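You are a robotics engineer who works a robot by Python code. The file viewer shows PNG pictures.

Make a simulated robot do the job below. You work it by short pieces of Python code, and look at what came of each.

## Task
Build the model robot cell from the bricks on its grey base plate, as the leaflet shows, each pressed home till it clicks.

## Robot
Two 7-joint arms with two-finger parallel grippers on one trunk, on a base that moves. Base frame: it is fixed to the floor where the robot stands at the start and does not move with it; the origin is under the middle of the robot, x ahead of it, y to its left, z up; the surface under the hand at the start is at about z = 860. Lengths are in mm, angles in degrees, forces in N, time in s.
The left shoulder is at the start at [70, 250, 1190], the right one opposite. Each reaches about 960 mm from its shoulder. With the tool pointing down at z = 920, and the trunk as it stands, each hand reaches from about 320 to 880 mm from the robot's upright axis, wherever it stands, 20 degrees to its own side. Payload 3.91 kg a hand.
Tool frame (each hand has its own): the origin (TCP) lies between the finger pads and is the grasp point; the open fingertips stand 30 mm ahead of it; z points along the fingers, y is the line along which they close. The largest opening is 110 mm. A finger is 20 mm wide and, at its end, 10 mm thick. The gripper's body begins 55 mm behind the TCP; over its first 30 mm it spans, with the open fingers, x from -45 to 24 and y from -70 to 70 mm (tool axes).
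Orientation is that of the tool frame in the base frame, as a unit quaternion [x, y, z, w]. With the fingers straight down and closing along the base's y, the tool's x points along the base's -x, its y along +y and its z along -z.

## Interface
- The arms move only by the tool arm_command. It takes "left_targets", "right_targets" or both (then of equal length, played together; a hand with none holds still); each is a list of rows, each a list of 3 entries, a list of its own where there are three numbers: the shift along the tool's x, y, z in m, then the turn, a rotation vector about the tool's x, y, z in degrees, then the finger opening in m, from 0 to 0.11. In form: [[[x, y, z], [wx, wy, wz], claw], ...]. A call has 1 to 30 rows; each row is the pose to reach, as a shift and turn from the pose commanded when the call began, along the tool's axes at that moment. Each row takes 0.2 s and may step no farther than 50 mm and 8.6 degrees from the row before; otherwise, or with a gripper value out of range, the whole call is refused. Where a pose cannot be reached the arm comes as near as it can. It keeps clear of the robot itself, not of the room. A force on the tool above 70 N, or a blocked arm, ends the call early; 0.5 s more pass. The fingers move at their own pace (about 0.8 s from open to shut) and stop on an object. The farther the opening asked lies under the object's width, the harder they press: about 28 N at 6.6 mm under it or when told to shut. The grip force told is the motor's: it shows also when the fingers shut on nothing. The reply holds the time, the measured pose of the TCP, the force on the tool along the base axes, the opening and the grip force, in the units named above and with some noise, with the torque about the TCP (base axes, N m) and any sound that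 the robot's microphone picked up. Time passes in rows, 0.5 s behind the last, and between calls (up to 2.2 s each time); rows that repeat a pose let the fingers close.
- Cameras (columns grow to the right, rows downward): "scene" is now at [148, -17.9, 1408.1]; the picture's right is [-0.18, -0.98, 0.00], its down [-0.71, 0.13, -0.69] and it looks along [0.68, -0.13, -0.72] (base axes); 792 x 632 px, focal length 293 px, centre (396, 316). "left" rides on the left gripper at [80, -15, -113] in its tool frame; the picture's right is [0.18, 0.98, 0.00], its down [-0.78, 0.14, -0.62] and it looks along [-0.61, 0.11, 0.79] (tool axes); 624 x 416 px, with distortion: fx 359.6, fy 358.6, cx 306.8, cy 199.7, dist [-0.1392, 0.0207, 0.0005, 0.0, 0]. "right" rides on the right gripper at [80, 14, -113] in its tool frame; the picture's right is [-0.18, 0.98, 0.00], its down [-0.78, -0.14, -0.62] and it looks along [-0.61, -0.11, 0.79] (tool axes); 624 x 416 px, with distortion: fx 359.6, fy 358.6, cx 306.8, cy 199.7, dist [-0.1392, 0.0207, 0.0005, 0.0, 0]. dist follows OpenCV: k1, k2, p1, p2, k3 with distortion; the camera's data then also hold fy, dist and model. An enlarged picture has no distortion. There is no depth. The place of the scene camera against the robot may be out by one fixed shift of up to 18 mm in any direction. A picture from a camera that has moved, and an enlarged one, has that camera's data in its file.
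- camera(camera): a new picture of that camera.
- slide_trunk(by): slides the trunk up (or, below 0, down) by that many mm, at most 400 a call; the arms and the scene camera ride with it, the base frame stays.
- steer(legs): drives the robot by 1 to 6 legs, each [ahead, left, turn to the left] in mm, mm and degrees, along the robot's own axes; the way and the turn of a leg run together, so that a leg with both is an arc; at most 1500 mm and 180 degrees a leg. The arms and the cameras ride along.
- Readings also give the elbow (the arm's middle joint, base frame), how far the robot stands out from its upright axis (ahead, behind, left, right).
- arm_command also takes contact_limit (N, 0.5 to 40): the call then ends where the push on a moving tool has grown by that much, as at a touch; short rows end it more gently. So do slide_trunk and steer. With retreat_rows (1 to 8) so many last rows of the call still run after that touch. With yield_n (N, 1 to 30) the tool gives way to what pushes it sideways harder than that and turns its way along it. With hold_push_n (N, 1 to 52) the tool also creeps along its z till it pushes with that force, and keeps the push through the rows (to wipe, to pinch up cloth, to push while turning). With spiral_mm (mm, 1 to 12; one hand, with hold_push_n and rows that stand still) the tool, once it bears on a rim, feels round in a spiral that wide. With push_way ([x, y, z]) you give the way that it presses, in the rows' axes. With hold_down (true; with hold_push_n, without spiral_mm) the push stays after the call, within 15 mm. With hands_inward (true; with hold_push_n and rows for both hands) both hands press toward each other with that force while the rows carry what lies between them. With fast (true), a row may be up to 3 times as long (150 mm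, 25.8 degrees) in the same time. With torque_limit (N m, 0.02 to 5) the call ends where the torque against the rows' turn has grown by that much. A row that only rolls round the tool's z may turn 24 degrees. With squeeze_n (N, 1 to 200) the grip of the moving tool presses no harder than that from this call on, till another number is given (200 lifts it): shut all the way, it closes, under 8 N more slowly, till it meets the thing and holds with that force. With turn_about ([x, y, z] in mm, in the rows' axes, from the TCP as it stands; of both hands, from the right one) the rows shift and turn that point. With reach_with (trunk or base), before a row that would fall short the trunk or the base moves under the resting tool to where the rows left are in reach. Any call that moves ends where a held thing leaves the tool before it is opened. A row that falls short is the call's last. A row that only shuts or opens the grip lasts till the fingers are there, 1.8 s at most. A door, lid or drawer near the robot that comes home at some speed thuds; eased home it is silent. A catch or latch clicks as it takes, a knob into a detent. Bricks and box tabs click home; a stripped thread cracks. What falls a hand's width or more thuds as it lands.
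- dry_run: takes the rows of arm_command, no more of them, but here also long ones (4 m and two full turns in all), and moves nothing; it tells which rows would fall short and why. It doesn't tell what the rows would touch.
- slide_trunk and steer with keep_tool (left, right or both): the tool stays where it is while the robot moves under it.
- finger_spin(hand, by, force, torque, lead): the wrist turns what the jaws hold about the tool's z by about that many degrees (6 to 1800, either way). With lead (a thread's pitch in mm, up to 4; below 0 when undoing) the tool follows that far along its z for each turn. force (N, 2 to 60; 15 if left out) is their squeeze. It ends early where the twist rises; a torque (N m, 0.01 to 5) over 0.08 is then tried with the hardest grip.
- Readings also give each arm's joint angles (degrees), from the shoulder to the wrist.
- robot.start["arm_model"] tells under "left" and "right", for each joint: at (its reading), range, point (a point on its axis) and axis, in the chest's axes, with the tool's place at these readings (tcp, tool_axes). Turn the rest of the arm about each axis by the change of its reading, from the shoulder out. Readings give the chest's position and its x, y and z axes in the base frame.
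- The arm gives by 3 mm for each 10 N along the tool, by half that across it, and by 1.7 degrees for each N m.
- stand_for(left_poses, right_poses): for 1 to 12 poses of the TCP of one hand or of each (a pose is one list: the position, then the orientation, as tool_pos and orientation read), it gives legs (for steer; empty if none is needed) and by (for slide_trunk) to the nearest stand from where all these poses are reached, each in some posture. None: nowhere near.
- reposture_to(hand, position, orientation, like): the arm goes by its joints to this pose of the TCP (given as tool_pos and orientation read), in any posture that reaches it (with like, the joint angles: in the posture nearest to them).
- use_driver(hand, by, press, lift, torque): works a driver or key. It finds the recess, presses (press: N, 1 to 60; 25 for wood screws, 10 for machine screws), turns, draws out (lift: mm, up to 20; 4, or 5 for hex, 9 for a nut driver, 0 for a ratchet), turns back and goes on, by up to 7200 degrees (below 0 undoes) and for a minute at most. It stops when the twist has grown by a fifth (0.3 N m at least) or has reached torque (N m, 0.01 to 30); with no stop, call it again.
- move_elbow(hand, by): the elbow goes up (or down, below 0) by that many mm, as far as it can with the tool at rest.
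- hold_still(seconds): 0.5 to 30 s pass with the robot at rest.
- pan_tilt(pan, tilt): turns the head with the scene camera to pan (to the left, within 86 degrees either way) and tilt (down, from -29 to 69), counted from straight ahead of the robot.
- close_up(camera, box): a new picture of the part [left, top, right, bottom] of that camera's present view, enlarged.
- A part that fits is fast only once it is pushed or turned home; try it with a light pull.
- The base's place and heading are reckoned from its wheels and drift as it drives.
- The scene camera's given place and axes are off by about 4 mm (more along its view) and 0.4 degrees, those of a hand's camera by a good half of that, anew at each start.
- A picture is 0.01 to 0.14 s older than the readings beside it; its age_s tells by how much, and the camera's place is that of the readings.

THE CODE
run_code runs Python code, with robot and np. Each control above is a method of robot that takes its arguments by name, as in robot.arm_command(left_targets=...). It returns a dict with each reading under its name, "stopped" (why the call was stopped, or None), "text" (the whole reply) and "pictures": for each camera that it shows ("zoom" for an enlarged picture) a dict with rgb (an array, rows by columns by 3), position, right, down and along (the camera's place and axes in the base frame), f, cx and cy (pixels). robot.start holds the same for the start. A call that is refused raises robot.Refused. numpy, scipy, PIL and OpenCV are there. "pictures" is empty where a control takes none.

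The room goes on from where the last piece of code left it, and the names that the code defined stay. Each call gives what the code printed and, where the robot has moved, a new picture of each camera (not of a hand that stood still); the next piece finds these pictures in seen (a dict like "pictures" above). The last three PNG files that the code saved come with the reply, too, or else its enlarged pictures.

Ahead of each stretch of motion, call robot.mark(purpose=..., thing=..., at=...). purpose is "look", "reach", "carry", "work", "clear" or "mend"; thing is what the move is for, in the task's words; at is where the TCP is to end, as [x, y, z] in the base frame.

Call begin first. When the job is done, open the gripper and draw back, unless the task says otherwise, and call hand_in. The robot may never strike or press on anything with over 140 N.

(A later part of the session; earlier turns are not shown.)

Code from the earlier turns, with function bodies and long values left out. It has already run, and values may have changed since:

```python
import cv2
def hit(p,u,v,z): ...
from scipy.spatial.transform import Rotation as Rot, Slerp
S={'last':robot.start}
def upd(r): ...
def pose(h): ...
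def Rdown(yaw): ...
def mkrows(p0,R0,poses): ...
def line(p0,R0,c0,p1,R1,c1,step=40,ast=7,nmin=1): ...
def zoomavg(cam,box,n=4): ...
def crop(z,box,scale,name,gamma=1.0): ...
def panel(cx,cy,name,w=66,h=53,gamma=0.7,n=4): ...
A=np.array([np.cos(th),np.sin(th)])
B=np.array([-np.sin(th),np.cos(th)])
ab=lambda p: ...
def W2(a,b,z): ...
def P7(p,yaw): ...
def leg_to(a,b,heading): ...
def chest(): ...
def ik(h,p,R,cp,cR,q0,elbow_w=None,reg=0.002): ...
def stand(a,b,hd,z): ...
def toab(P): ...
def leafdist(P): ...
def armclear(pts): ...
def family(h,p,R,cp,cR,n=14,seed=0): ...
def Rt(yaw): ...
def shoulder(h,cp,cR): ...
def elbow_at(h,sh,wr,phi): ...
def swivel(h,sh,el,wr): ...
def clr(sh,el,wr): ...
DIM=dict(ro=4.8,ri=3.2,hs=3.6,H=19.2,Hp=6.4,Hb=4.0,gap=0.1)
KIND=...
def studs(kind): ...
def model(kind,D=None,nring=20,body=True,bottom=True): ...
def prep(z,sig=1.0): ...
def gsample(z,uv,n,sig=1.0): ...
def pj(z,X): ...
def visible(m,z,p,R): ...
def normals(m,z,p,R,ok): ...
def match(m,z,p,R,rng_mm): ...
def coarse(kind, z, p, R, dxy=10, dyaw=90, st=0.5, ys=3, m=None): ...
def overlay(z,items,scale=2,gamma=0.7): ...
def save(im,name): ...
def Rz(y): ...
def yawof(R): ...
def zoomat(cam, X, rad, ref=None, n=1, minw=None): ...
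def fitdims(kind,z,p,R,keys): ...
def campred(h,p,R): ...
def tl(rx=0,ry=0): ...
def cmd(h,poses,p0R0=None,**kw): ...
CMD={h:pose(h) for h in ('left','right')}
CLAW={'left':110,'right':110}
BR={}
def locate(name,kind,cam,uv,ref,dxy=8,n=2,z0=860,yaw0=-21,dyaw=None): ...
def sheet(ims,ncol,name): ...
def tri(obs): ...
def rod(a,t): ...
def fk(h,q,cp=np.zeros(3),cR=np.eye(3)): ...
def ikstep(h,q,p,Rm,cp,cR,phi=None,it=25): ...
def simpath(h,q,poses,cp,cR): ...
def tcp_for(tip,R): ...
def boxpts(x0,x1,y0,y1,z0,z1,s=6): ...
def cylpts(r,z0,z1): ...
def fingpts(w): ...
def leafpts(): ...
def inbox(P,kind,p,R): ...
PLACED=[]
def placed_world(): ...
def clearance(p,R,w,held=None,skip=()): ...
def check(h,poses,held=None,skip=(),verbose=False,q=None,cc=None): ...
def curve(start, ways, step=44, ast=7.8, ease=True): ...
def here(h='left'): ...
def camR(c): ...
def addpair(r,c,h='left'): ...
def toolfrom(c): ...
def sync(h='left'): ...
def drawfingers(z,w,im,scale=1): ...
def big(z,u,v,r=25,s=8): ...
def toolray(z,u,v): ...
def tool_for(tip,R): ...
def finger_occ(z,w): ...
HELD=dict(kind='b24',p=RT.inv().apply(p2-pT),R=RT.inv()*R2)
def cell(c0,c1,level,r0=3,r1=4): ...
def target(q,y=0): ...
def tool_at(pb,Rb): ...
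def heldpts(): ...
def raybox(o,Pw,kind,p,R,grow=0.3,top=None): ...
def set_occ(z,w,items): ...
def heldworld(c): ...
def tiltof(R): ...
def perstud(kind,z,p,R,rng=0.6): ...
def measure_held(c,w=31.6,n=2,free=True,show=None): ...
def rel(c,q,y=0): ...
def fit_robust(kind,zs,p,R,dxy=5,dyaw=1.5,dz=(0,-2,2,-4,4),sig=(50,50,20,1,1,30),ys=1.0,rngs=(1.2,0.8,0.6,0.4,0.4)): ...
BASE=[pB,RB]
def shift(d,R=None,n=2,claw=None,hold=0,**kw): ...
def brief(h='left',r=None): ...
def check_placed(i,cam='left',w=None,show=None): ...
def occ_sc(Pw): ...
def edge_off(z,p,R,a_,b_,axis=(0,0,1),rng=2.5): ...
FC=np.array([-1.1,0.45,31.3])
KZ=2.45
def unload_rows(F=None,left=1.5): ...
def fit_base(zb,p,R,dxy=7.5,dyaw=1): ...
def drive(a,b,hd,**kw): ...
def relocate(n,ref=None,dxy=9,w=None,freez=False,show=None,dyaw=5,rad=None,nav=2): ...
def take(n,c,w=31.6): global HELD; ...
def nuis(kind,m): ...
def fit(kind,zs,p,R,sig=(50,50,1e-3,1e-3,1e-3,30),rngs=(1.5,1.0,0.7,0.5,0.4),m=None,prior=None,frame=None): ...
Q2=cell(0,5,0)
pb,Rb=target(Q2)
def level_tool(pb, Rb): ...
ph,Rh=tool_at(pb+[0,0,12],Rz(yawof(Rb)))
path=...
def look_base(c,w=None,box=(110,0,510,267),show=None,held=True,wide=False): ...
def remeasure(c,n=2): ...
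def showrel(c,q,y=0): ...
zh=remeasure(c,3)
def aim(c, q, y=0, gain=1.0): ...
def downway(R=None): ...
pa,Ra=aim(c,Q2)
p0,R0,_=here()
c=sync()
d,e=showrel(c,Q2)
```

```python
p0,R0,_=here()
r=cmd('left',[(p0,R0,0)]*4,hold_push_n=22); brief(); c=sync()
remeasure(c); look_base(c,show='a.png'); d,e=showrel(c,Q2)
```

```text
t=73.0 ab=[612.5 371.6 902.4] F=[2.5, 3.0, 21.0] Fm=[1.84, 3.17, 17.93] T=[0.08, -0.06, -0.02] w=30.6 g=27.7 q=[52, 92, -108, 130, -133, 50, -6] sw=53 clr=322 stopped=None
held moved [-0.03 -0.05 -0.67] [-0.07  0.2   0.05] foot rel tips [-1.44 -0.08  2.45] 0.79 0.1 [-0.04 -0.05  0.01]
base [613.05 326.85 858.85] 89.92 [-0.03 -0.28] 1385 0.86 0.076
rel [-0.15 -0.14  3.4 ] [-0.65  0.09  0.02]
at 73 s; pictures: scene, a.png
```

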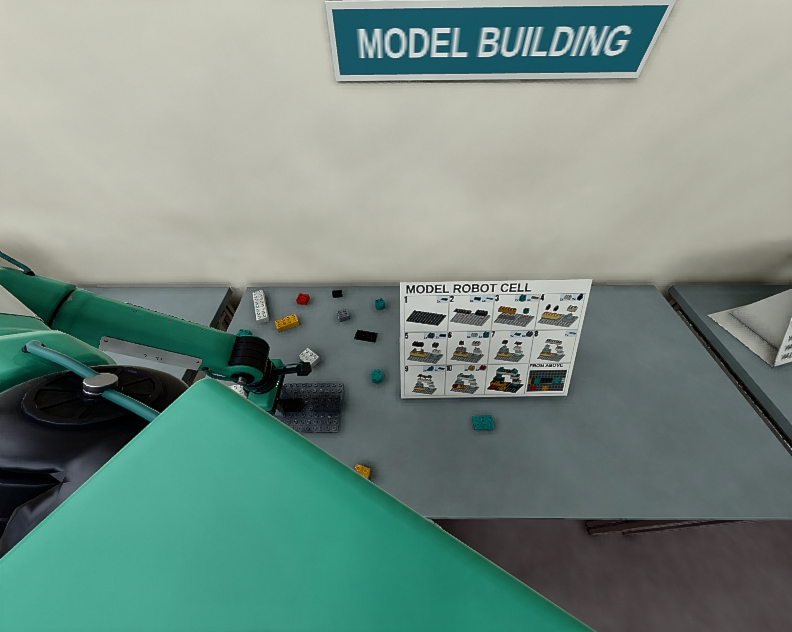

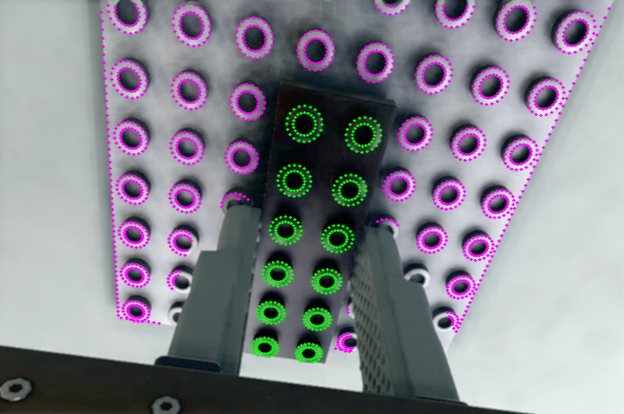

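```python
pu,R0=unload_rows(left=2.0); p0=CMD['left'][0]
top=pu+[0,0,12.5]
r=cmd('left',[((p0+pu)/2,R0,0),(pu,R0,0),(pu,R0,38),(top,R0,38),(top,R0,11)]); brief(); c=sync()
PLACED.append(('p26',Q2,0))
look_base(c,held=False,w=11); check_placed(1,w=11,show='a.png')
pT,RT=CMD['left']; print('tips over the plate',BASE[1].inv().apply(pT+RT.apply(FC)-target(Q2)[0]))
```

```text
t=74.9 ab=[612.5 372.3 916.4] F=[0.9, 1.2, 0.6] Fm=None T=[0.02, 0.04, 0.04] w=11.1 g=0.1 q=[52, 94, -106, 132, -130, 50, -8] sw=54 clr=326 stopped=None
base [612.82 326.26 857.82] 89.98 [-0.04 -0.38] 1676 0.88 0.082
p26 height over home (centred): -1.02 0.42  free: [-0.19  0.04 -0.61] -0.02 0.41
tips over the plate [-1.48625267  0.18424453 19.62445618]
at 75 s; pictures: scene, left, a.png
```

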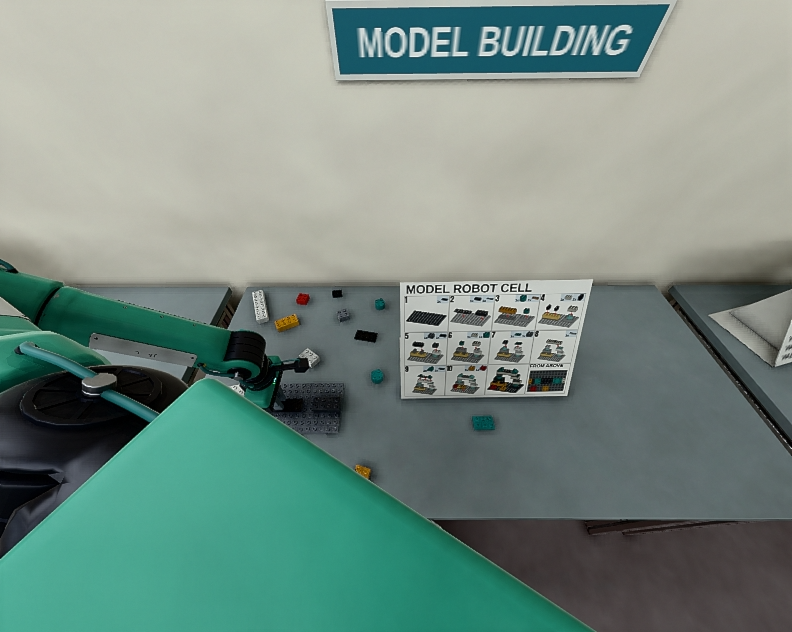

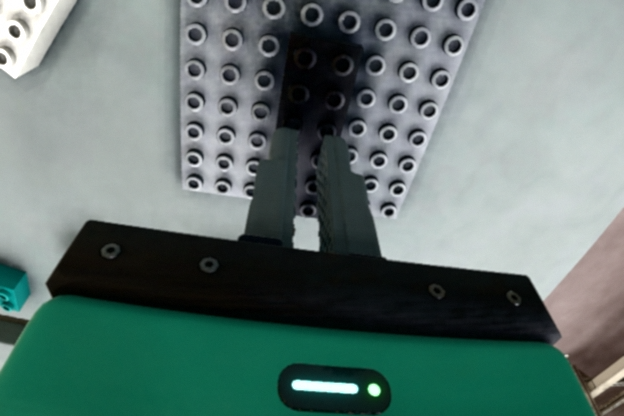

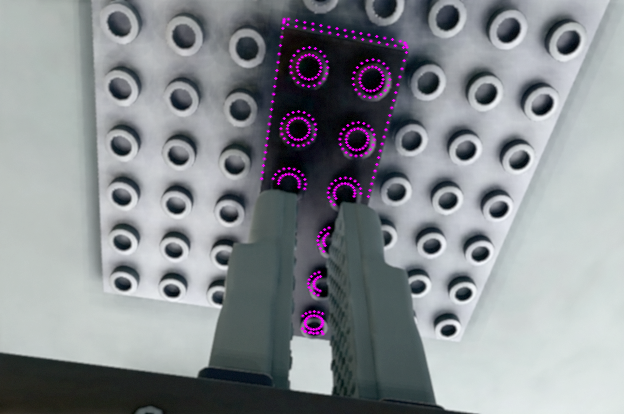

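```python
def check_placed(i,w=None,show=None,cam='left'):
    k,q,y=PLACED[i]; p,R=target(q,y); z=zoomat(cam,p+[0,0,DIM[KIND[k][2]]*.7],max(KIND[k][0]*8+8,26),n=2)
    others=[it for j,it in enumerate(placed_world()) if j!=i and PLACED[j][1][2]>q[2]-0.1]; set_occ(z,w or max(1,S['last']['left_grip_width']+1),others); m=model(k)
    best=max((fit(k,[z],p+BASE[1].apply([0,0,h]),R,sig=(1e-2,1e-2,10,1e-3,1e-3,1e-3),rngs=(0.8,0.5,0.4),m=m) for h in (0,1.5,3,4.4)),key=lambda o:o[2]['inl'])
    p2,R2,inf=best
    p3,R3,inf3=fit(k,[z],p2,R,sig=(10,10,10,1,1,2),rngs=(0.8,0.5,0.4),m=m)
    print(k,'over home (centred):',round(BASE[1].inv().apply(p2-p)[2],2),inf['inl'],' free:',BASE[1].inv().apply(p3-p).round(2),(BASE[1].inv()*R3*R.inv()*BASE[1]).as_rotvec(degrees=True).round(2),inf3['inl'])
    if show: save(overlay(z,[(k,p,R)],1),show)
check_placed(1)
p0,R0,_=here(); p1=p0+BASE[1].apply([1.5,0,0])-[0,0,4]
r=cmd('left',[(p1,R0,11)]*6,hold_push_n=45); brief(); c=sync()
look_base(c,held=False,w=11); check_placed(1,show='a.png')
pT,RT=CMD['left']; print('tips over the plate',BASE[1].inv().apply(pT+RT.apply(FC)-target(Q2)[0]))
```

```text
p26 over home (centred): 3.15 0.79  free: [0.09 0.07 3.03] [ 0.18 -0.13  0.04] 0.79
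t=76.3 ab=[612.9 372.  907.1] F=[3.8, 4.4, 43.2] Fm=[2.97, 3.33, 33.5] T=[0.17, -0.02, -0.02] w=11.1 g=0.1 q=[51, 93, -107, 130, -132, 49, -7] sw=53 clr=325 stopped=None
   >> ['heard: click']
base [613.24 326.02 857.95] 90.02 [ 0.02 -0.38] 1660 0.87 0.085
p26 over home (centred): 0.05 0.81  free: [-0.05  0.08  0.14] [-0.09 -0.01  0.09] 0.85
tips over the plate [-0.67025041  0.09919056 10.5858502 ]
at 76 s; pictures: scene, left, a.png
```

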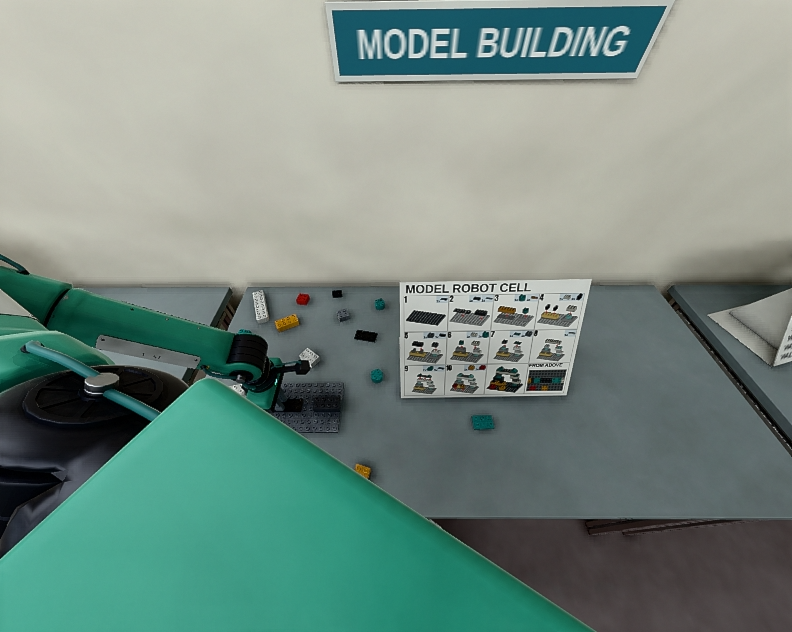

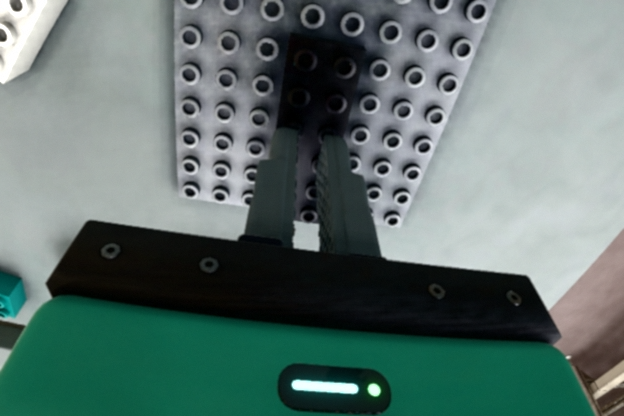

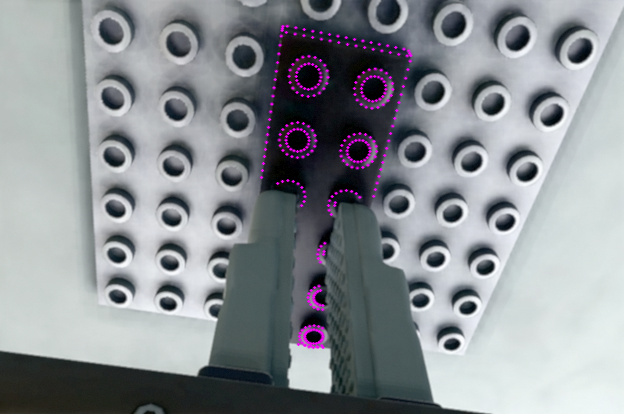

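```python
cp,cR=chest(); b=BR['rndA']
for yaw,ry in [(-68,0),(-68,10),(22,0),(22,-15),(112,0),(112,15),(112,25),(202,0),(202,-10),(225,0),(247,0)]:
    R=Rt(yaw)*tl(0,ry); p=tool_for(b['p']+[0,0,8],R)
    o=simpath('left',S['last']['left_joint angles'],curve(here(),[(W2(640,300,980),Rt((90+yaw)/2),50),(p,R,45)]),cp,cR)[-1]
    print(yaw,ry,{k:int(v) for k,v in clearance(p,R,48,skip=('rndA',)).items()},{k:int(v) for k,v in clearance(p+[0,0,45],R,48,skip=('rndA',)).items()}['leaf'],o[0].round(),round(o[1],1),int(o[2]),int(o[3]))
```

```text
-68 0 {'leaf': 11, 'wall': 302, 'table': 8, 'loose': 80, 'model': 74} 21 [  63.   58. -102.  115. -119.   66. -154.] 0.0 80 87
-68 10 {'leaf': 1, 'wall': 292, 'table': 6, 'loose': 78, 'model': 74} 3 [  65.   53. -101.  110. -112.   76. -155.] 0.0 82 53
22 0 {'leaf': 2, 'wall': 309, 'table': 8, 'loose': 99, 'model': 52} 3 [  61.   58.  -99.  115. -119.   68.  -65.] 0.0 82 86
22 -15 {'leaf': 1, 'wall': 333, 'table': 5, 'loose': 99, 'model': 52} 2 [  60.   54. -102.  119. -137.   78.  -51.] 0.0 84 109
112 0 {'leaf': 1, 'wall': 292, 'table': 8, 'loose': 79, 'model': 76} 1 [  59.   59.  -96.  115. -120.   68.   25.] 0.0 83 85
112 15 {'leaf': 3, 'wall': 306, 'table': 5, 'loose': 79, 'model': 64} 5 [  55.   66.  -97.  119. -131.   52.   28.] 0.0 78 137
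112 25 {'leaf': 25, 'wall': 315, 'table': 4, 'loose': 79, 'model': 47} 34 [  52.   70.  -97.  121. -142.   40.   33.] 0.0 74 169
202 0 {'leaf': 1, 'wall': 261, 'table': 8, 'loose': 99, 'model': 51} 4 [  57.   59.  -93.  115. -120.   69.  114.] 0.0 84 86
202 -10 {'leaf': 8, 'wall': 234, 'table': 6, 'loose': 97, 'model': 51} 3 [  58.   60.  -93.  110. -106.   65.  103.] 0.0 82 83
225 0 {'leaf': 3, 'wall': 284, 'table': 8, 'loose': 87, 'model': 53} 4 [  56.   59.  -93.  115. -120.   70.  137.] 0.0 85 87
247 0 {'leaf': 8, 'wall': 301, 'table': 8, 'loose': 80, 'model': 61} 6 [  55.   59.  -92.  115. -121.   70.  159.] 0.0 85 87
at 76 s; pictures: none, as the robot has not moved
```

```python
def Rgrasp(n,yaw,ry=0):
    b=BR[n]; y0=yawof(b['R'])+21; y=y0+90*round((yaw-y0)/90); return Rt(y)*tl(0,ry)
def start_clear():
    # unloaded pose of the pressing hand
    F=np.array(S['last']['left_ft_force']); p0,R0,c0=here(); return max(0,F[2])/KZ
def go(path,extra_up=0,**kw):
    # path given for the real tool; the commanded pose lies extra_up lower while the arm is sprung
    p0,R0=CMD['left']; r=cmd('left',path,p0R0=(p0-np.array([0,0,extra_up]),R0),**kw); return r
def rows_ok(path,p0=None):
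    d=robot.dry_run(left_targets=mkrows(p0 if p0 is not None else CMD['left'][0],CMD['left'][1],path))['text']
    if not d.startswith('every'): print('DRY:',d)
    return d.startswith('every')
n='rndA'; Rg=Rgrasp(n,-68); pl=tool_for(BR[n]['p']+[0,0,50],Rg)+Rg.apply([6,0,0])
up=start_clear(); p0,R0,c0=here(); ps=p0-[0,0,up]
path=curve((ps,R0,c0),[(p0+[0,0,45],R0,20),(W2(655,260,965),Rt(10),45),(pl+np.r_[B*25,8],Rg,55),(pl,Rg,55)])
w=check('left',path[1:],skip=(n,))
if rows_ok(path,ps):
    robot.mark(purpose='reach',thing='teal round brick',at=tool_for(BR[n]['p']+[0,0,8],Rg).tolist())
    r=go(path,up); brief(); c=sync(); relocate(n,freez=True,show='a.png')
```

```text
check n=24 {'leaf': (26, 23), 'wall': (304, 22), 'table': (38, 0), 'loose': (80, 5), 'model': (23, 0), 'arm': (108, 23), 'jmargin': (10, 4), 'ik': (0, 23)} end q [  66.   62. -100.  120. -116.   70. -154.] swivel 81
t=82.8 ab=[689.5 151.1 944.1] F=[0.1, 0.6, 1.1] Fm=None T=[0.01, 0.02, -0.01] w=54.0 g=0.0 q=[66, 62, -99, 122, -117, 71, -153] sw=82 clr=115 stopped=None
rndA [694.9 140.  858.5] yaw 22.2 shift [ 1.6 -4.5 -0.5] 0.9 0.05
at 83 s; pictures: scene, left, a.png
```

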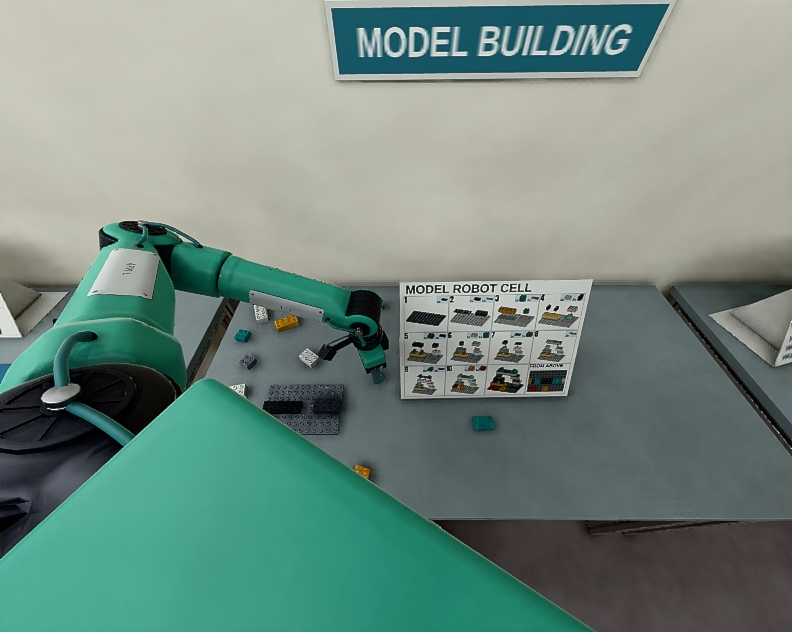

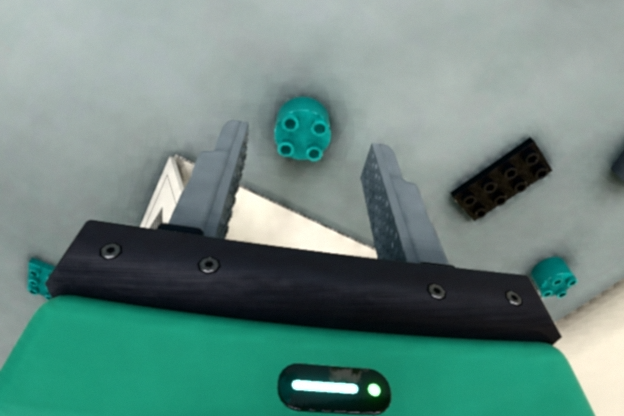

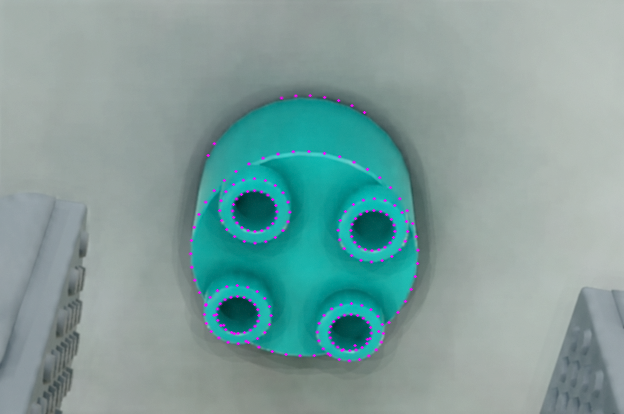

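```python
FC=np.array([-2.3,0.45,31.3])
L=seen['left']; print([ab(hit(L,*uv,861)) for uv in [(172,155),(240,187),(375,247)]])
def grasp(n,Rg,tip=8,dx=0,w=31.6,show='a.png',**kw):
    b=BR[n]; pg=tool_for(b['p']+[0,0,tip],Rg)+Rg.apply([1,0,0])*[1,1,0]*dx
    print('clear',{k:int(v) for k,v in clearance(pg,Rg,w+14,skip=(n,)).items()})
    p0,R0,c0=here(); h=p0[2]-pg[2]
    path=curve(here(),[(pg+[0,0,0.5*h],Rg,w+18),(pg,Rg,w+12)],step=24)+[(pg,Rg,0)]
    r=cmd('left',path,**kw); brief(); c=sync()
    if r['stopped']: return c
    save(take(n,c,w),show); return c
n='rndA'; Rg=Rgrasp(n,-68)
c=grasp(n,Rg,tip=7.5,dx=3.5)
```

```text
[array([635.,  76.]), array([684.,  77.]), array([798.,  81.])]
clear {'leaf': 11, 'wall': 302, 'table': 7, 'loose': 81, 'model': 74}
t=84.6 ab=[692.  145.3 897.5] F=[-0.6, 0.7, 0.1] Fm=None T=[-0.04, 0.0, 0.03] w=30.0 g=28.0 q=[62, 59, -101, 117, -121, 67, -152] sw=81 clr=93 stopped=None
held rndA foot rel tips [-4.65 -0.03  8.08] tilt [-0.59  0.1 ] yaw 22.19 tool yaw -67.72 0.9 0.047
at 85 s; pictures: scene, left, a.png
```

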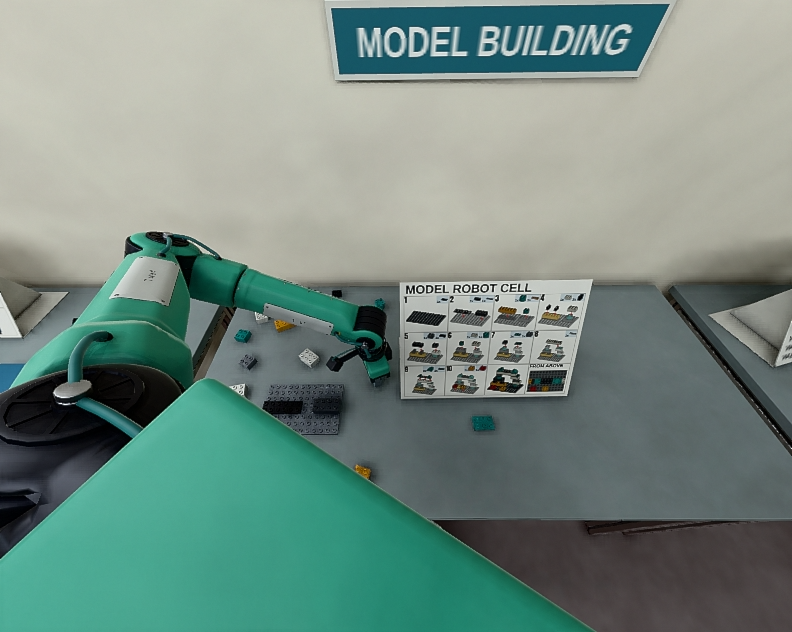

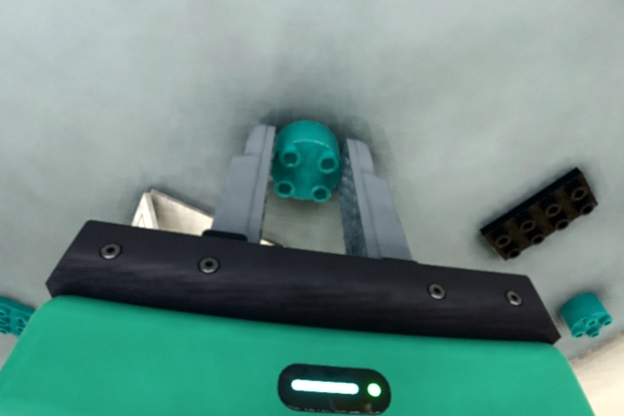

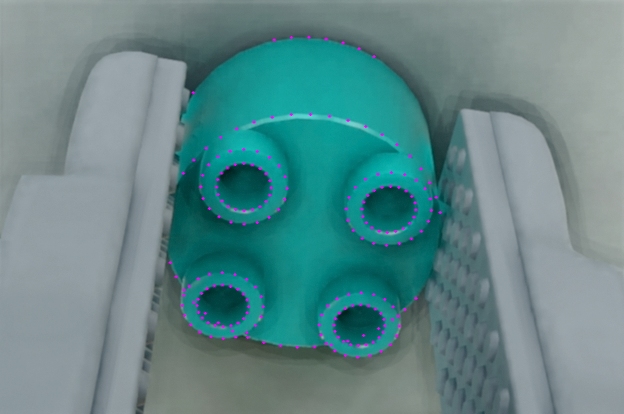

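```python
def solid_boxes():
    out=[]
    for k,q,y in PLACED:
        nx,ny,hk=KIND[k]; H=DIM[hk]; X,Y=nx*8-0.7,ny*8-0.7
        if k=='round': out+=[(q,Rz(y+a),np.array([-14.3,-6,0.1]),np.array([14.3,6,H-0.4])) for a in (0,45,90,135)]
        elif k=='slope': out+=[(q,Rz(y),np.array([-X,-Y,.1]),np.array([-0.5,Y,H-.4])),(q,Rz(y),np.array([-X,-Y,.1]),np.array([7,Y,11])),(q,Rz(y),np.array([-X,-Y,.1]),np.array([X,Y,3.5]))]
        else: out.append((q,Rz(y),np.array([-X,-Y,0.1]),np.array([X,Y,H-0.4])))
    return out
def assembly(cam_local):
    parts=[]
    for k,q,y in [('base',np.zeros(3),0)]+PLACED:
        m=model(k,nring=16 if k=='base' else 24,bottom=False); nuis(k,m); R=Rz(y)
        parts.append(dict(P=R.apply(m['P'])+q,T=R.apply(m['T']),N1=R.apply(m['N1']),N2=R.apply(m['N2']),G=m['G'],D=np.einsum('ij,nkj->nki',R.as_matrix(),m['D'])))
    m={k:np.concatenate([p[k] for p in parts]) for k in parts[0]}; hid=np.zeros(len(m['P']),bool)
    for q,R,lo,hi in solid_boxes():
        oo=R.inv().apply(cam_local-q); D=R.inv().apply(m['P']-q)-oo
        with np.errstate(divide='ignore',invalid='ignore'): t1=(lo-oo)/D; t2=(hi-oo)/D
        tn=np.minimum(t1,t2).max(1); tf=np.maximum(t1,t2).min(1); hid|=(tn<=tf)&(tn<1)
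    return {k:v[~hid] for k,v in m.items()}
def draw(z,m,p,R,im=None,col=(255,0,255),useocc=True):
    im=overlay(z,[],1) if im is None else im; zz=z if useocc else {k:v for k,v in z.items() if k!='occ'}
    ok=visible(m,zz,p,R)
    for u,v in pj(z,R.apply(m['P'][ok])+p): cv2.circle(im,(int(u*16),int(v*16)),11,col,-1,cv2.LINE_AA,4)
    return im
def look(c,held=True,w=None,box=(120,0,500,253),box2=(215,30,405,157),show='a.png',search=5,dyaw=0):
    w=w or (HELD['w'] if held else max(1,S['last']['left_grip_width']+1)); hw=[heldworld(c)] if held else []
    zs=[zoomavg('left',list(b),2) for b in (box,box2) if b]
    for z in zs: set_occ(z,w,hw)
    m=assembly(BASE[1].inv().apply(c['position']-BASE[0])); z=zs[0]
    # coarse search on the blurred edge strength
    ok=visible(m,z,*BASE)&(m['G']<3); idx=np.where(ok)[0]; idx=idx[np.random.RandomState(0).permutation(len(idx))[:700]]; sel=np.zeros(len(ok),bool); sel[idx]=True
    cand=[]; g=np.arange(-search,search+.01,0.7)
    for yw in np.arange(-dyaw,dyaw+.01,0.7):
      Rr=Rz(yw)*BASE[1]
      for dz in (-3,-1.5,0,1.5,3):
        p=BASE[0]+[0,0,dz]; uv,n,Pw=normals(m,z,p,Rr,sel); Jx=pj(z,Pw+[1,0,0])-uv; Jy=pj(z,Pw+[0,1,0])-uv
        X,Y=[a.ravel() for a in np.meshgrid(g,g)]; U=uv[None]+X[:,None,None]*Jx[None]+Y[:,None,None]*Jy[None]
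        s=np.minimum(gsample(z,U,np.broadcast_to(n,U.shape),1.0),0.06).mean(1); i=s.argmax(); cand.append((s[i],p+[X[i],Y[i],0],Rr))
    cand.sort(key=lambda t:-t[0])
    o=max((fit(None,[z],p,R,sig=(50,50,20,1,1,30),m=m,rngs=(0.8,0.6,0.4)) for s,p,R in cand[:2]),key=lambda o:o[2]['inl'])
    pB,RB,inf=fit(None,zs,o[0],o[1],sig=(50,50,20,1,1,30),m=m,rngs=(0.6,0.4,0.4))
    print('base',toab(pB)[0].round(2),round(yawof(RB)+21,2),tiltof(RB).round(2),inf['n'],inf['inl'],inf['med']); BASE[:]=[pB,RB]
    if show:
        ims=[]
        for z in zs:
            im=draw(z,m,pB,RB)
            if held: finger_occ(z,w); im=draw(z,model(hw[0][0]),hw[0][1],hw[0][2],im,(0,255,0))
            ims.append(im)
        save(np.hstack(ims),show)
    return inf
def pick_y(tool_yaw,options=(0,90,180,270)):
    def ty(y): return (yawof((BASE[1]*Rz(y))*HELD['R'].inv())+180+21)
    return min(options,key=lambda y:abs((ty(y)-tool_yaw+180)%360-180))
def levelled():
    RT=CMD['left'][1]; return RT.inv()*Rz(yawof(RT*HELD['R']))
def carry(q,y,via,thing,hover=10,lift=40,rise=30,do=True,dyaw=0):
    pb,Rb=target(q,y); Rh=Rz(yawof(Rb))*HELD['lev'].inv(); ph=pb+[0,0,hover]-Rh.apply(HELD['p']); p0,R0,_=here()
    path=curve(here(),([(p0+[0,0,lift],R0,0)] if lift else [])+[(p,R if R is not None else Rh,0) for p,R in via]+[(ph+[0,0,rise],Rh,0),(ph,Rh,0)])
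    w=check('left',[(p,R,HELD['w']) for p,R,_ in path],held=heldpts(),skip=(HELD['name'],))
    if not do: return path
    assert min(w['leaf'][0],w['wall'][0],w['model'][0]+5,w['loose'][0],w['arm'][0]-60)>=5, 'too tight'
    robot.mark(purpose='carry',thing=thing,at=(ph-[0,0,hover]).tolist())
    while path:
        k=len(path) if len(path)<=30 else (len(path)+1)//2
        assert rows_ok(path[:k]); r=cmd('left',path[:k]); path=path[k:]
        if r['stopped']: break
    brief(); c=sync(); BR.pop(HELD['name'],None)
    remeasure(c); look(c,dyaw=dyaw); showrel(c,q,y); return c
HELD['lev']=levelled()
Q=cell(9,10,19.2); Y=pick_y(0)
c=carry(Q,Y,[(W2(675,185,950),Rt(-55))],'teal round brick',lift=30,rise=22)
```

```text
check n=12 {'leaf': (14, 0), 'wall': (304, 0), 'table': (5, 0), 'loose': (90, 0), 'model': (5, 11), 'arm': (91, 0), 'jmargin': (7, 9), 'ik': (0, 11)} end q [  53.   78.  -99.  135. -130.   66.  -84.] swivel 72
t=87.4 ab=[607.2 260.6 931.1] F=[1.1, -1.0, -0.1] Fm=None T=[-0.01, -0.01, -0.01] w=30.0 g=28.0 q=[51, 79, -98, 135, -131, 65, -84] sw=72 clr=238 stopped=None
held moved [-0.04  0.03  0.06] [-0.03  0.05 -0.02] foot rel tips [-4.69  0.    8.14] 0.91 0.049 [-0.02 -0.01  0.  ]
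base [613.04 325.48 858.61] 90.06 [-0.31 -0.08] 2521 0.84 0.092
rel [ 1.4  -0.88  7.15] [-0.16  0.43  0.09]
at 87 s; pictures: scene, left, a.png
```

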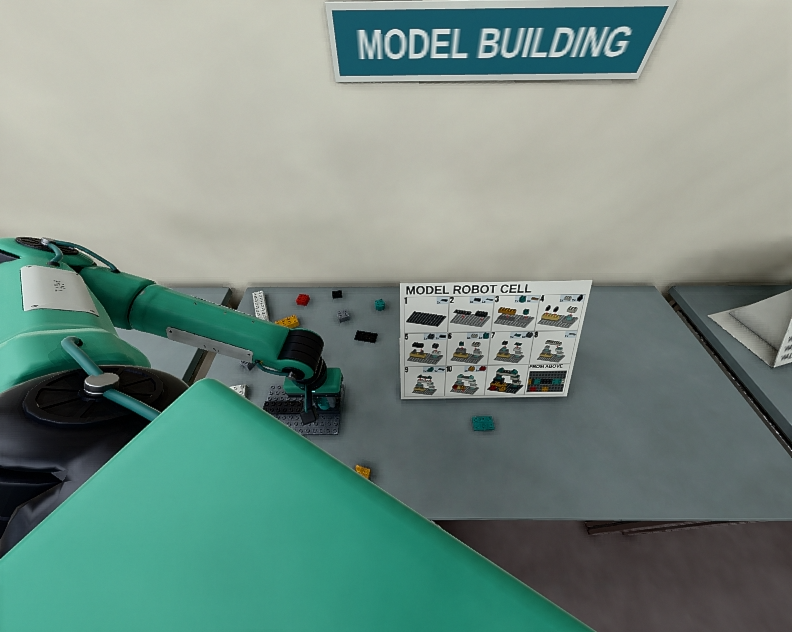

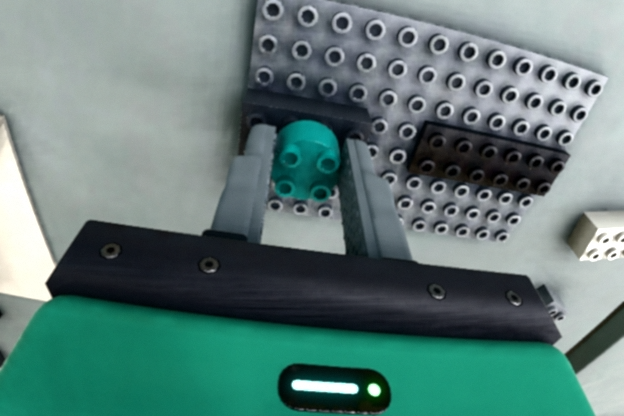

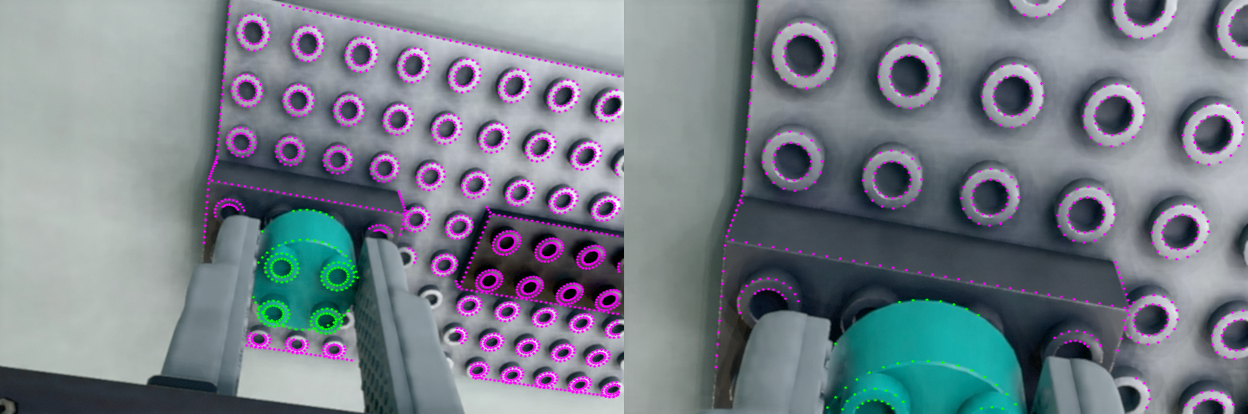

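```python
def setdown(c,q,y,depth=2.4,off=(0,0)):
    d,e=rel(c,q,y); pa,Ra=aim(c,q,y); pa=pa+BASE[1].apply([off[0],off[1],0]); h=d[2]-depth
    first=max(0,min(d[2]-5.6,h*0.6))
    r=cmd('left',[(pa-[0,0,first],Ra,0),(pa-[0,0,(first+h)/2],Ra,0),(pa-[0,0,h],Ra,0)]); brief(); c=sync()
    remeasure(c); look(c,search=3); showrel(c,q,y); return c
def engaged(c,q,y,zmax=3.95):
    d,e=rel(c,q,y); return np.hypot(d[0],d[1])<0.55 and d[2]<zmax
def nudge(c,q,y,gain=1.0):
    F=S['last']['left_ft_force'][2]; pa,Ra=aim(c,q,y,gain); d,e=rel(c,q,y)
    dz=(F-4.0)/KZ if F>1.5 else -(max(0,d[2]-4.35)+1.5)
    r=cmd('left',[(pa+[0,0,dz],Ra,0)]*2); brief(); c=sync()
    remeasure(c); look(c,search=3); showrel(c,q,y); return c
def heard(r=None): return 'click' in (r or S['last'])['text']
def press(q,y,F,thing,rows=4,claw=0):
    p0,R0,_=here(); robot.mark(purpose='work',thing=thing,at=(p0-[0,0,3]).tolist()); kw={}
    if abs(downway()[2])<0.9995: kw['push_way']=downway()
    r=cmd('left',[(p0,R0,claw)]*rows,hold_push_n=F,**kw); brief(); c=sync()
    if claw==0: remeasure(c); look(c,search=3); showrel(c,q,y)
    return c
def seat(c,q,y,F,thing,tries=3):
    c=setdown(c,q,y)
    for i in range(tries):
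        if engaged(c,q,y): break
        c=nudge(c,q,y)
    if engaged(c,q,y) and F: c=press(q,y,F,thing)
    return c
c=seat(c,Q,Y,20,'teal round brick',tries=1)
```

```text
t=88.2 ab=[607.5 260.  927.7] F=[0.4, -0.4, -0.2] Fm=None T=[0.0, 0.01, 0.0] w=30.0 g=27.9 q=[51, 78, -98, 135, -131, 65, -83] sw=72 clr=237 stopped=None
held moved [0.05 0.   0.11] [-0.02  0.25 -0.  ] foot rel tips [-4.64  0.    8.25] 0.9 0.057 [-0.03 -0.01 -0.06]
base [614.62 325.66 858.53] 90.12 [-0.32 -0.01] 2414 0.86 0.093
rel [-0.06 -0.02  3.34] [0.09 0.41 0.04]
t=89.2 ab=[606.1 258.7 922.2] F=[1.8, 2.0, 19.4] Fm=[1.47, 0.7, 12.36] T=[0.05, -0.07, -0.04] w=30.0 g=27.8 q=[50, 78, -98, 134, -132, 65, -83] sw=72 clr=236 stopped=None
   >> ['heard: click']
held moved [-0.01 -0.01 -0.11] [-0.04 -0.12  0.01] foot rel tips [-4.66 -0.    8.14] 0.91 0.055 [-0.03 -0.01 -0.07]
base [612.58 325.35 859.74] 90.06 [-0.37 -0.07] 2355 0.86 0.088
rel [-0.05 -0.54 -0.59] [-0.29  0.31  0.06]
at 89 s; pictures: scene, left, a.png
```

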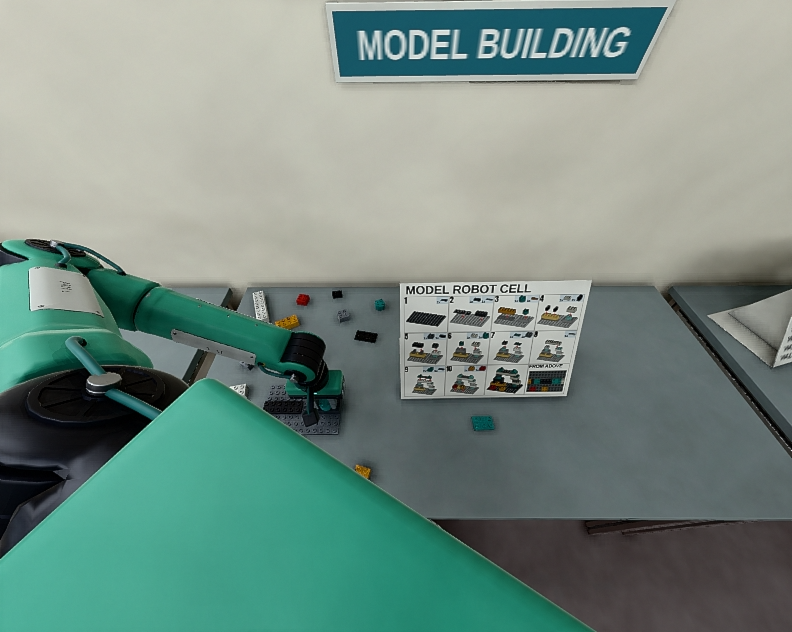

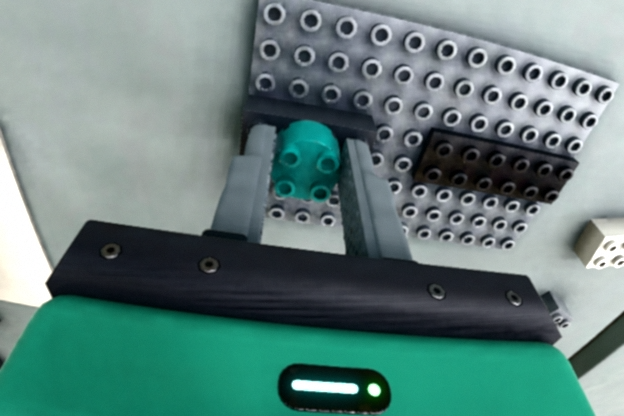

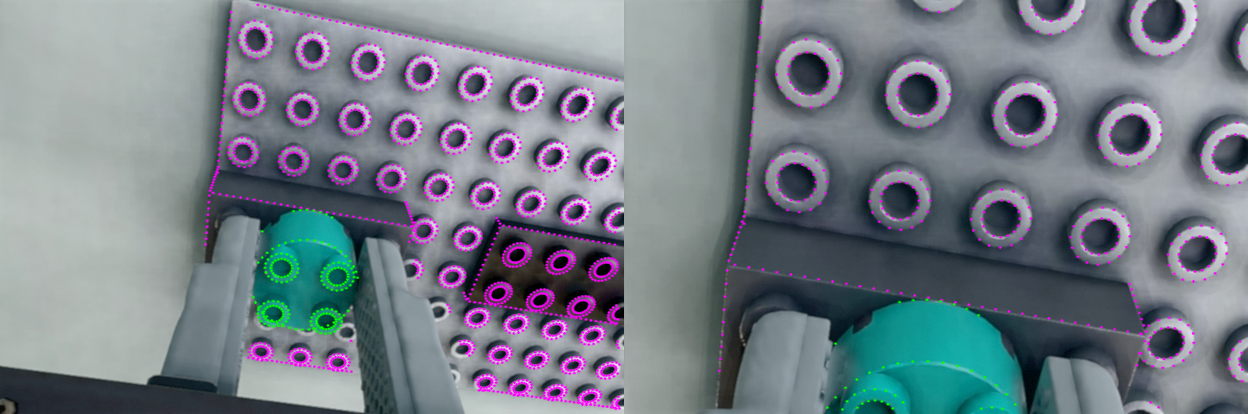

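```python
PLACED.append(('round',Q,Y)); BIAS={'round':CMD['left'][1].inv().apply(BASE[1].apply(rel(c,Q,Y)[0]))}; print(BIAS)
for n in ('y26','k12b','slopeB'): BR[n]['p']=BR[n]['p']+np.r_[-A*1+B*4.5,0]
def cur_stand():
    x,y,h=S['last']['robot x, y, heading']; return float(np.array([x,y])@A),float(np.array([x,y])@B),h+21
def frame_of(st):
    return W2(st[0],st[1],0),Rz(st[2]-21)
def xfer(p,R,st_from,st_to):
    p0,R0=frame_of(st_from); p1,R1=frame_of(st_to); D=R1*R0.inv(); return p1+D.apply(p-p0),D*R
def drive_check(q,pose_,st0,st1,w,held=None,skip=(),n=10):
    cp,cR=chest(); stc=cur_stand(); worst={}
    # arc of constant turn rate
    p0,R0=frame_of(st0); p1,R1=frame_of(st1); t=np.radians(st1[2]-st0[2]); V=lambda t:np.eye(2) if abs(t)<1e-5 else np.array([[np.sin(t),-(1-np.cos(t))],[1-np.cos(t),np.sin(t)]])/t
    l=np.linalg.solve(V(t),R0.inv().apply(p1-p0)[:2])
    for s in np.linspace(0,1,n+1):
        pp=p0+R0.apply(np.r_[V(t*s)@l*s,0]); st=(pp[:2]@A,pp[:2]@B,st0[2]+np.degrees(t)*s)
        p,R=xfer(*pose_,st0,st); c1,c2=xfer(cp,Rot.from_matrix(cR),stc,st)
        o=clearance(p,R,w,held,skip); o['arm']=armclear(fk('left',q,c1,c2.as_matrix())[2])
        for k,v in o.items():
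            if k not in worst or v<worst[k][0]: worst[k]=(int(round(v)),round(s,1))
    print('drive',worst); return worst,(c1,c2.as_matrix())
def plan_fetch(n,Rg,stF,start,via,zride=985,back=25,tip=8,w=56,q0=None,phi=None):
    st0=cur_stand(); pl=tool_for(BR[n]['p']+[0,0,tip+42],Rg); pr=np.r_[pl[:2]-A*back,zride]
    pa,Ra=xfer(pr,Rg,stF,st0); print('ride pose now',toab(pa).round(),round(yawof(Ra)+201))
    path=curve(start,via+[(pa,Ra,w)]); check('left',path[1:])
    cp,cR=chest(); q=simpath('left',S['last']['left_joint angles'],path,cp,cR)[-1][0]
    if phi: q=ikstep('left',q,pa,Ra.as_matrix(),cp,cR,phi=phi)[0]
    _,cc=drive_check(q,(pa,Ra),st0,stF,w)
    check('left',curve((pr,Rg,w),[(pl,Rg,w),(pl-[0,0,42],Rg,45)]),skip=(n,),q=q,cc=cc)
    return path
pu,R0=unload_rows(); p0=CMD['left'][0]
Rg=Rgrasp('y26',-34)
via=[(p0+[0,0,45],R0,48),(W2(790,245,985),Rt(-8),54)]
for stF in [(185,-60,-45),(185,-90,-45),(190,-60,-52),(190,-100,-50)]:
    print(stF); plan_fetch('y26',Rg,stF,(p0,R0,48),via)
```

```text
{'round': array([-0.53932489, -0.05003215,  0.58748173])}
(185, -60, -45)
ride pose now [[932. 167. 985.]] 341
check n=11 {'leaf': (88, 7), 'wall': (70, 10), 'table': (67, 0), 'loose': (72, 4), 'model': (20, 0), 'arm': (159, 7), 'jmargin': (7, 0), 'ik': (0, 10)} end q [  70.   55.  -87.   82.  -99.   75. -142.] swivel 86
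drive {'leaf': (28, np.float64(1.0)), 'wall': (63, np.float64(0.5)), 'table': (95, np.float64(0.0)), 'loose': (72, np.float64(0.1)), 'model': (261, np.float64(0.0)), 'arm': (126, np.float64(0.7))}
check n=5 {'leaf': (30, 0), 'wall': (54, 4), 'table': (8, 4), 'loose': (51, 4), 'model': (424, 4), 'arm': (87, 4), 'jmargin': (24, 4), 'ik': (0, 4)} end q [  64.   49.  -88.   68. -100.   67. -148.] swivel 83
(185, -90, -45)
ride pose now [[924. 196. 985.]] 341
check n=10 {'leaf': (97, 6), 'wall': (78, 9), 'table': (70, 0), 'loose': (71, 3), 'model': (22, 0), 'arm': (167, 6), 'jmargin': (7, 0), 'ik': (0, 9)} end q [  69.   59.  -87.   85.  -99.   75. -143.] swivel 85
drive {'leaf': (28, np.float64(1.0)), 'wall': (66, np.float64(0.5)), 'table': (95, np.float64(0.0)), 'loose': (72, np.float64(0.2)), 'model': (250, np.float64(0.0)), 'arm': (127, np.float64(0.7))}
check n=5 {'leaf': (30, 0), 'wall': (54, 4), 'table': (8, 4), 'loose': (51, 4), 'model': (424, 4), 'arm': (89, 4), 'jmargin': (23, 3), 'ik': (0, 4)} end q [  63.   53.  -88.   72.  -99.   66. -149.] swivel 82
(190, -60, -52)
ride pose now [[915. 255. 985.]] 348
check n=10 {'leaf': (103, 4), 'wall': (88, 9), 'table': (68, 0), 'loose': (71, 3), 'model': (20, 0), 'arm': (175, 5), 'jmargin': (7, 0), 'ik': (0, 9)} end q [  68.   67.  -87.   89.  -98.   73. -139.] swivel 82
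drive {'leaf': (28, np.float64(1.0)), 'wall': (62, np.float64(0.5)), 'table': (95, np.float64(0.0)), 'loose': (72, np.float64(0.1)), 'model': (236, np.float64(0.0)), 'arm': (137, np.float64(0.7))}
check n=5 {'leaf': (30, 0), 'wall': (54, 4), 'table': (8, 4), 'loose': (51, 4), 'model': (424, 4), 'arm': (105, 4), 'jmargin': (27, 3), 'ik': (0, 4)} end q [  62.   60.  -89.   76.  -98.   64. -145.] swivel 78
(190, -100, -50)
ride pose now [[905. 267. 985.]] 346
check n=10 {'leaf': (103, 4), 'wall': (97, 9), 'table': (67, 0), 'loose': (72, 4), 'model': (19, 0), 'arm': (175, 5), 'jmargin': (7, 0), 'ik': (0, 9)} end q [  67.   69.  -87.   91.  -99.   72. -141.] swivel 82
drive {'leaf': (28, np.float64(1.0)), 'wall': (67, np.float64(0.6)), 'table': (95, np.float64(0.0)), 'loose': (72, np.float64(0.0)), 'model': (226, np.float64(0.0)), 'arm': (134, np.float64(0.7))}
check n=5 {'leaf': (30, 0), 'wall': (54, 4), 'table': (8, 4), 'loose': (51, 4), 'model': (424, 4), 'arm': (104, 4), 'jmargin': (25, 4), 'ik': (0, 4)} end q [  61.   62.  -89.   78.  -98.   63. -147.] swivel 77
at 89 s; pictures: none, as the robot has not moved
```

```python
def release(thing,w=46):
    pu,R0=unload_rows(left=1.0); p0=CMD['left'][0]; up=pu[2]-p0[2]
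    robot.mark(purpose='clear',thing=thing,at=(p0+[0,0,40]).tolist())
    rows=[((p0+pu)/2,R0,0)] if up>6 else []
    r=cmd('left',rows+[(pu,R0,0),(pu,R0,w)]); brief(); return sync()
c=release('teal round brick')
stF=(190,-60,-52); p0,R0,c0=here()
via=[(p0+[0,0,40],R0,48),(W2(790,262,975),Rt(-6),54)]
path=plan_fetch('y26',Rg,stF,here(),via,zride=962,back=14)
assert rows_ok(path)
robot.mark(purpose='reach',thing='yellow 2x6 brick',at=tool_for(BR['y26']['p']+[0,0,8],Rg).tolist())
r=cmd('left',path); brief(); c=sync()
ims=[relocate('k12a',freez=True),relocate('gB',freez=True)]
drive_check(r['left_joint angles'],CMD['left'],cur_stand(),stF,56)
save(np.hstack(ims),'a.png')
L=robot.camera(camera='left')['pictures']['left']
```

```text
t=90.1 ab=[606.2 259.2 922.7] F=[0.3, 0.7, 0.2] Fm=None T=[-0.02, 0.01, 0.01] w=46.4 g=0.1 q=[51, 78, -98, 134, -131, 65, -84] sw=72 clr=236 stopped=None
ride pose now [[925. 259. 962.]] 348
check n=10 {'leaf': (117, 3), 'wall': (78, 9), 'table': (65, 0), 'loose': (49, 9), 'model': (18, 0), 'arm': (187, 4), 'jmargin': (7, 0), 'ik': (0, 9)} end q [  66.   65.  -88.   85.  -98.   70. -141.] swivel 81
drive {'leaf': (42, np.float64(1.0)), 'wall': (51, np.float64(0.5)), 'table': (72, np.float64(0.0)), 'loose': (49, np.float64(0.0)), 'model': (232, np.float64(0.0)), 'arm': (130, np.float64(0.7))}
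check n=4 {'leaf': (46, 0), 'wall': (54, 3), 'table': (8, 3), 'loose': (51, 3), 'model': (424, 3), 'arm': (106, 3), 'jmargin': (27, 2), 'ik': (0, 3)} end q [  62.   61.  -89.   76.  -98.   64. -145.] swivel 78
t=93.9 ab=[923.8 256.1 962.6] F=[0.2, -0.1, -0.6] Fm=None T=[-0.01, 0.05, -0.02] w=55.4 g=0.1 q=[65, 66, -86, 86, -100, 71, -141] sw=83 clr=231 stopped=None
k12a [1003.7  286.   856.4] yaw 7.9 shift [ 1.5  2.4 -2.6] 0.9 0.054
gB [909.2 255.4 858.3] yaw 21.9 shift [-0.3  2.1 -0.7] 0.88 0.046
drive {'leaf': (42, np.float64(1.0)), 'wall': (51, np.float64(0.6)), 'table': (72, np.float64(0.0)), 'loose': (49, np.float64(0.9)), 'model': (232, np.float64(0.0)), 'arm': (129, np.float64(0.7))}
at 94 s; pictures: scene, left, a.png
```

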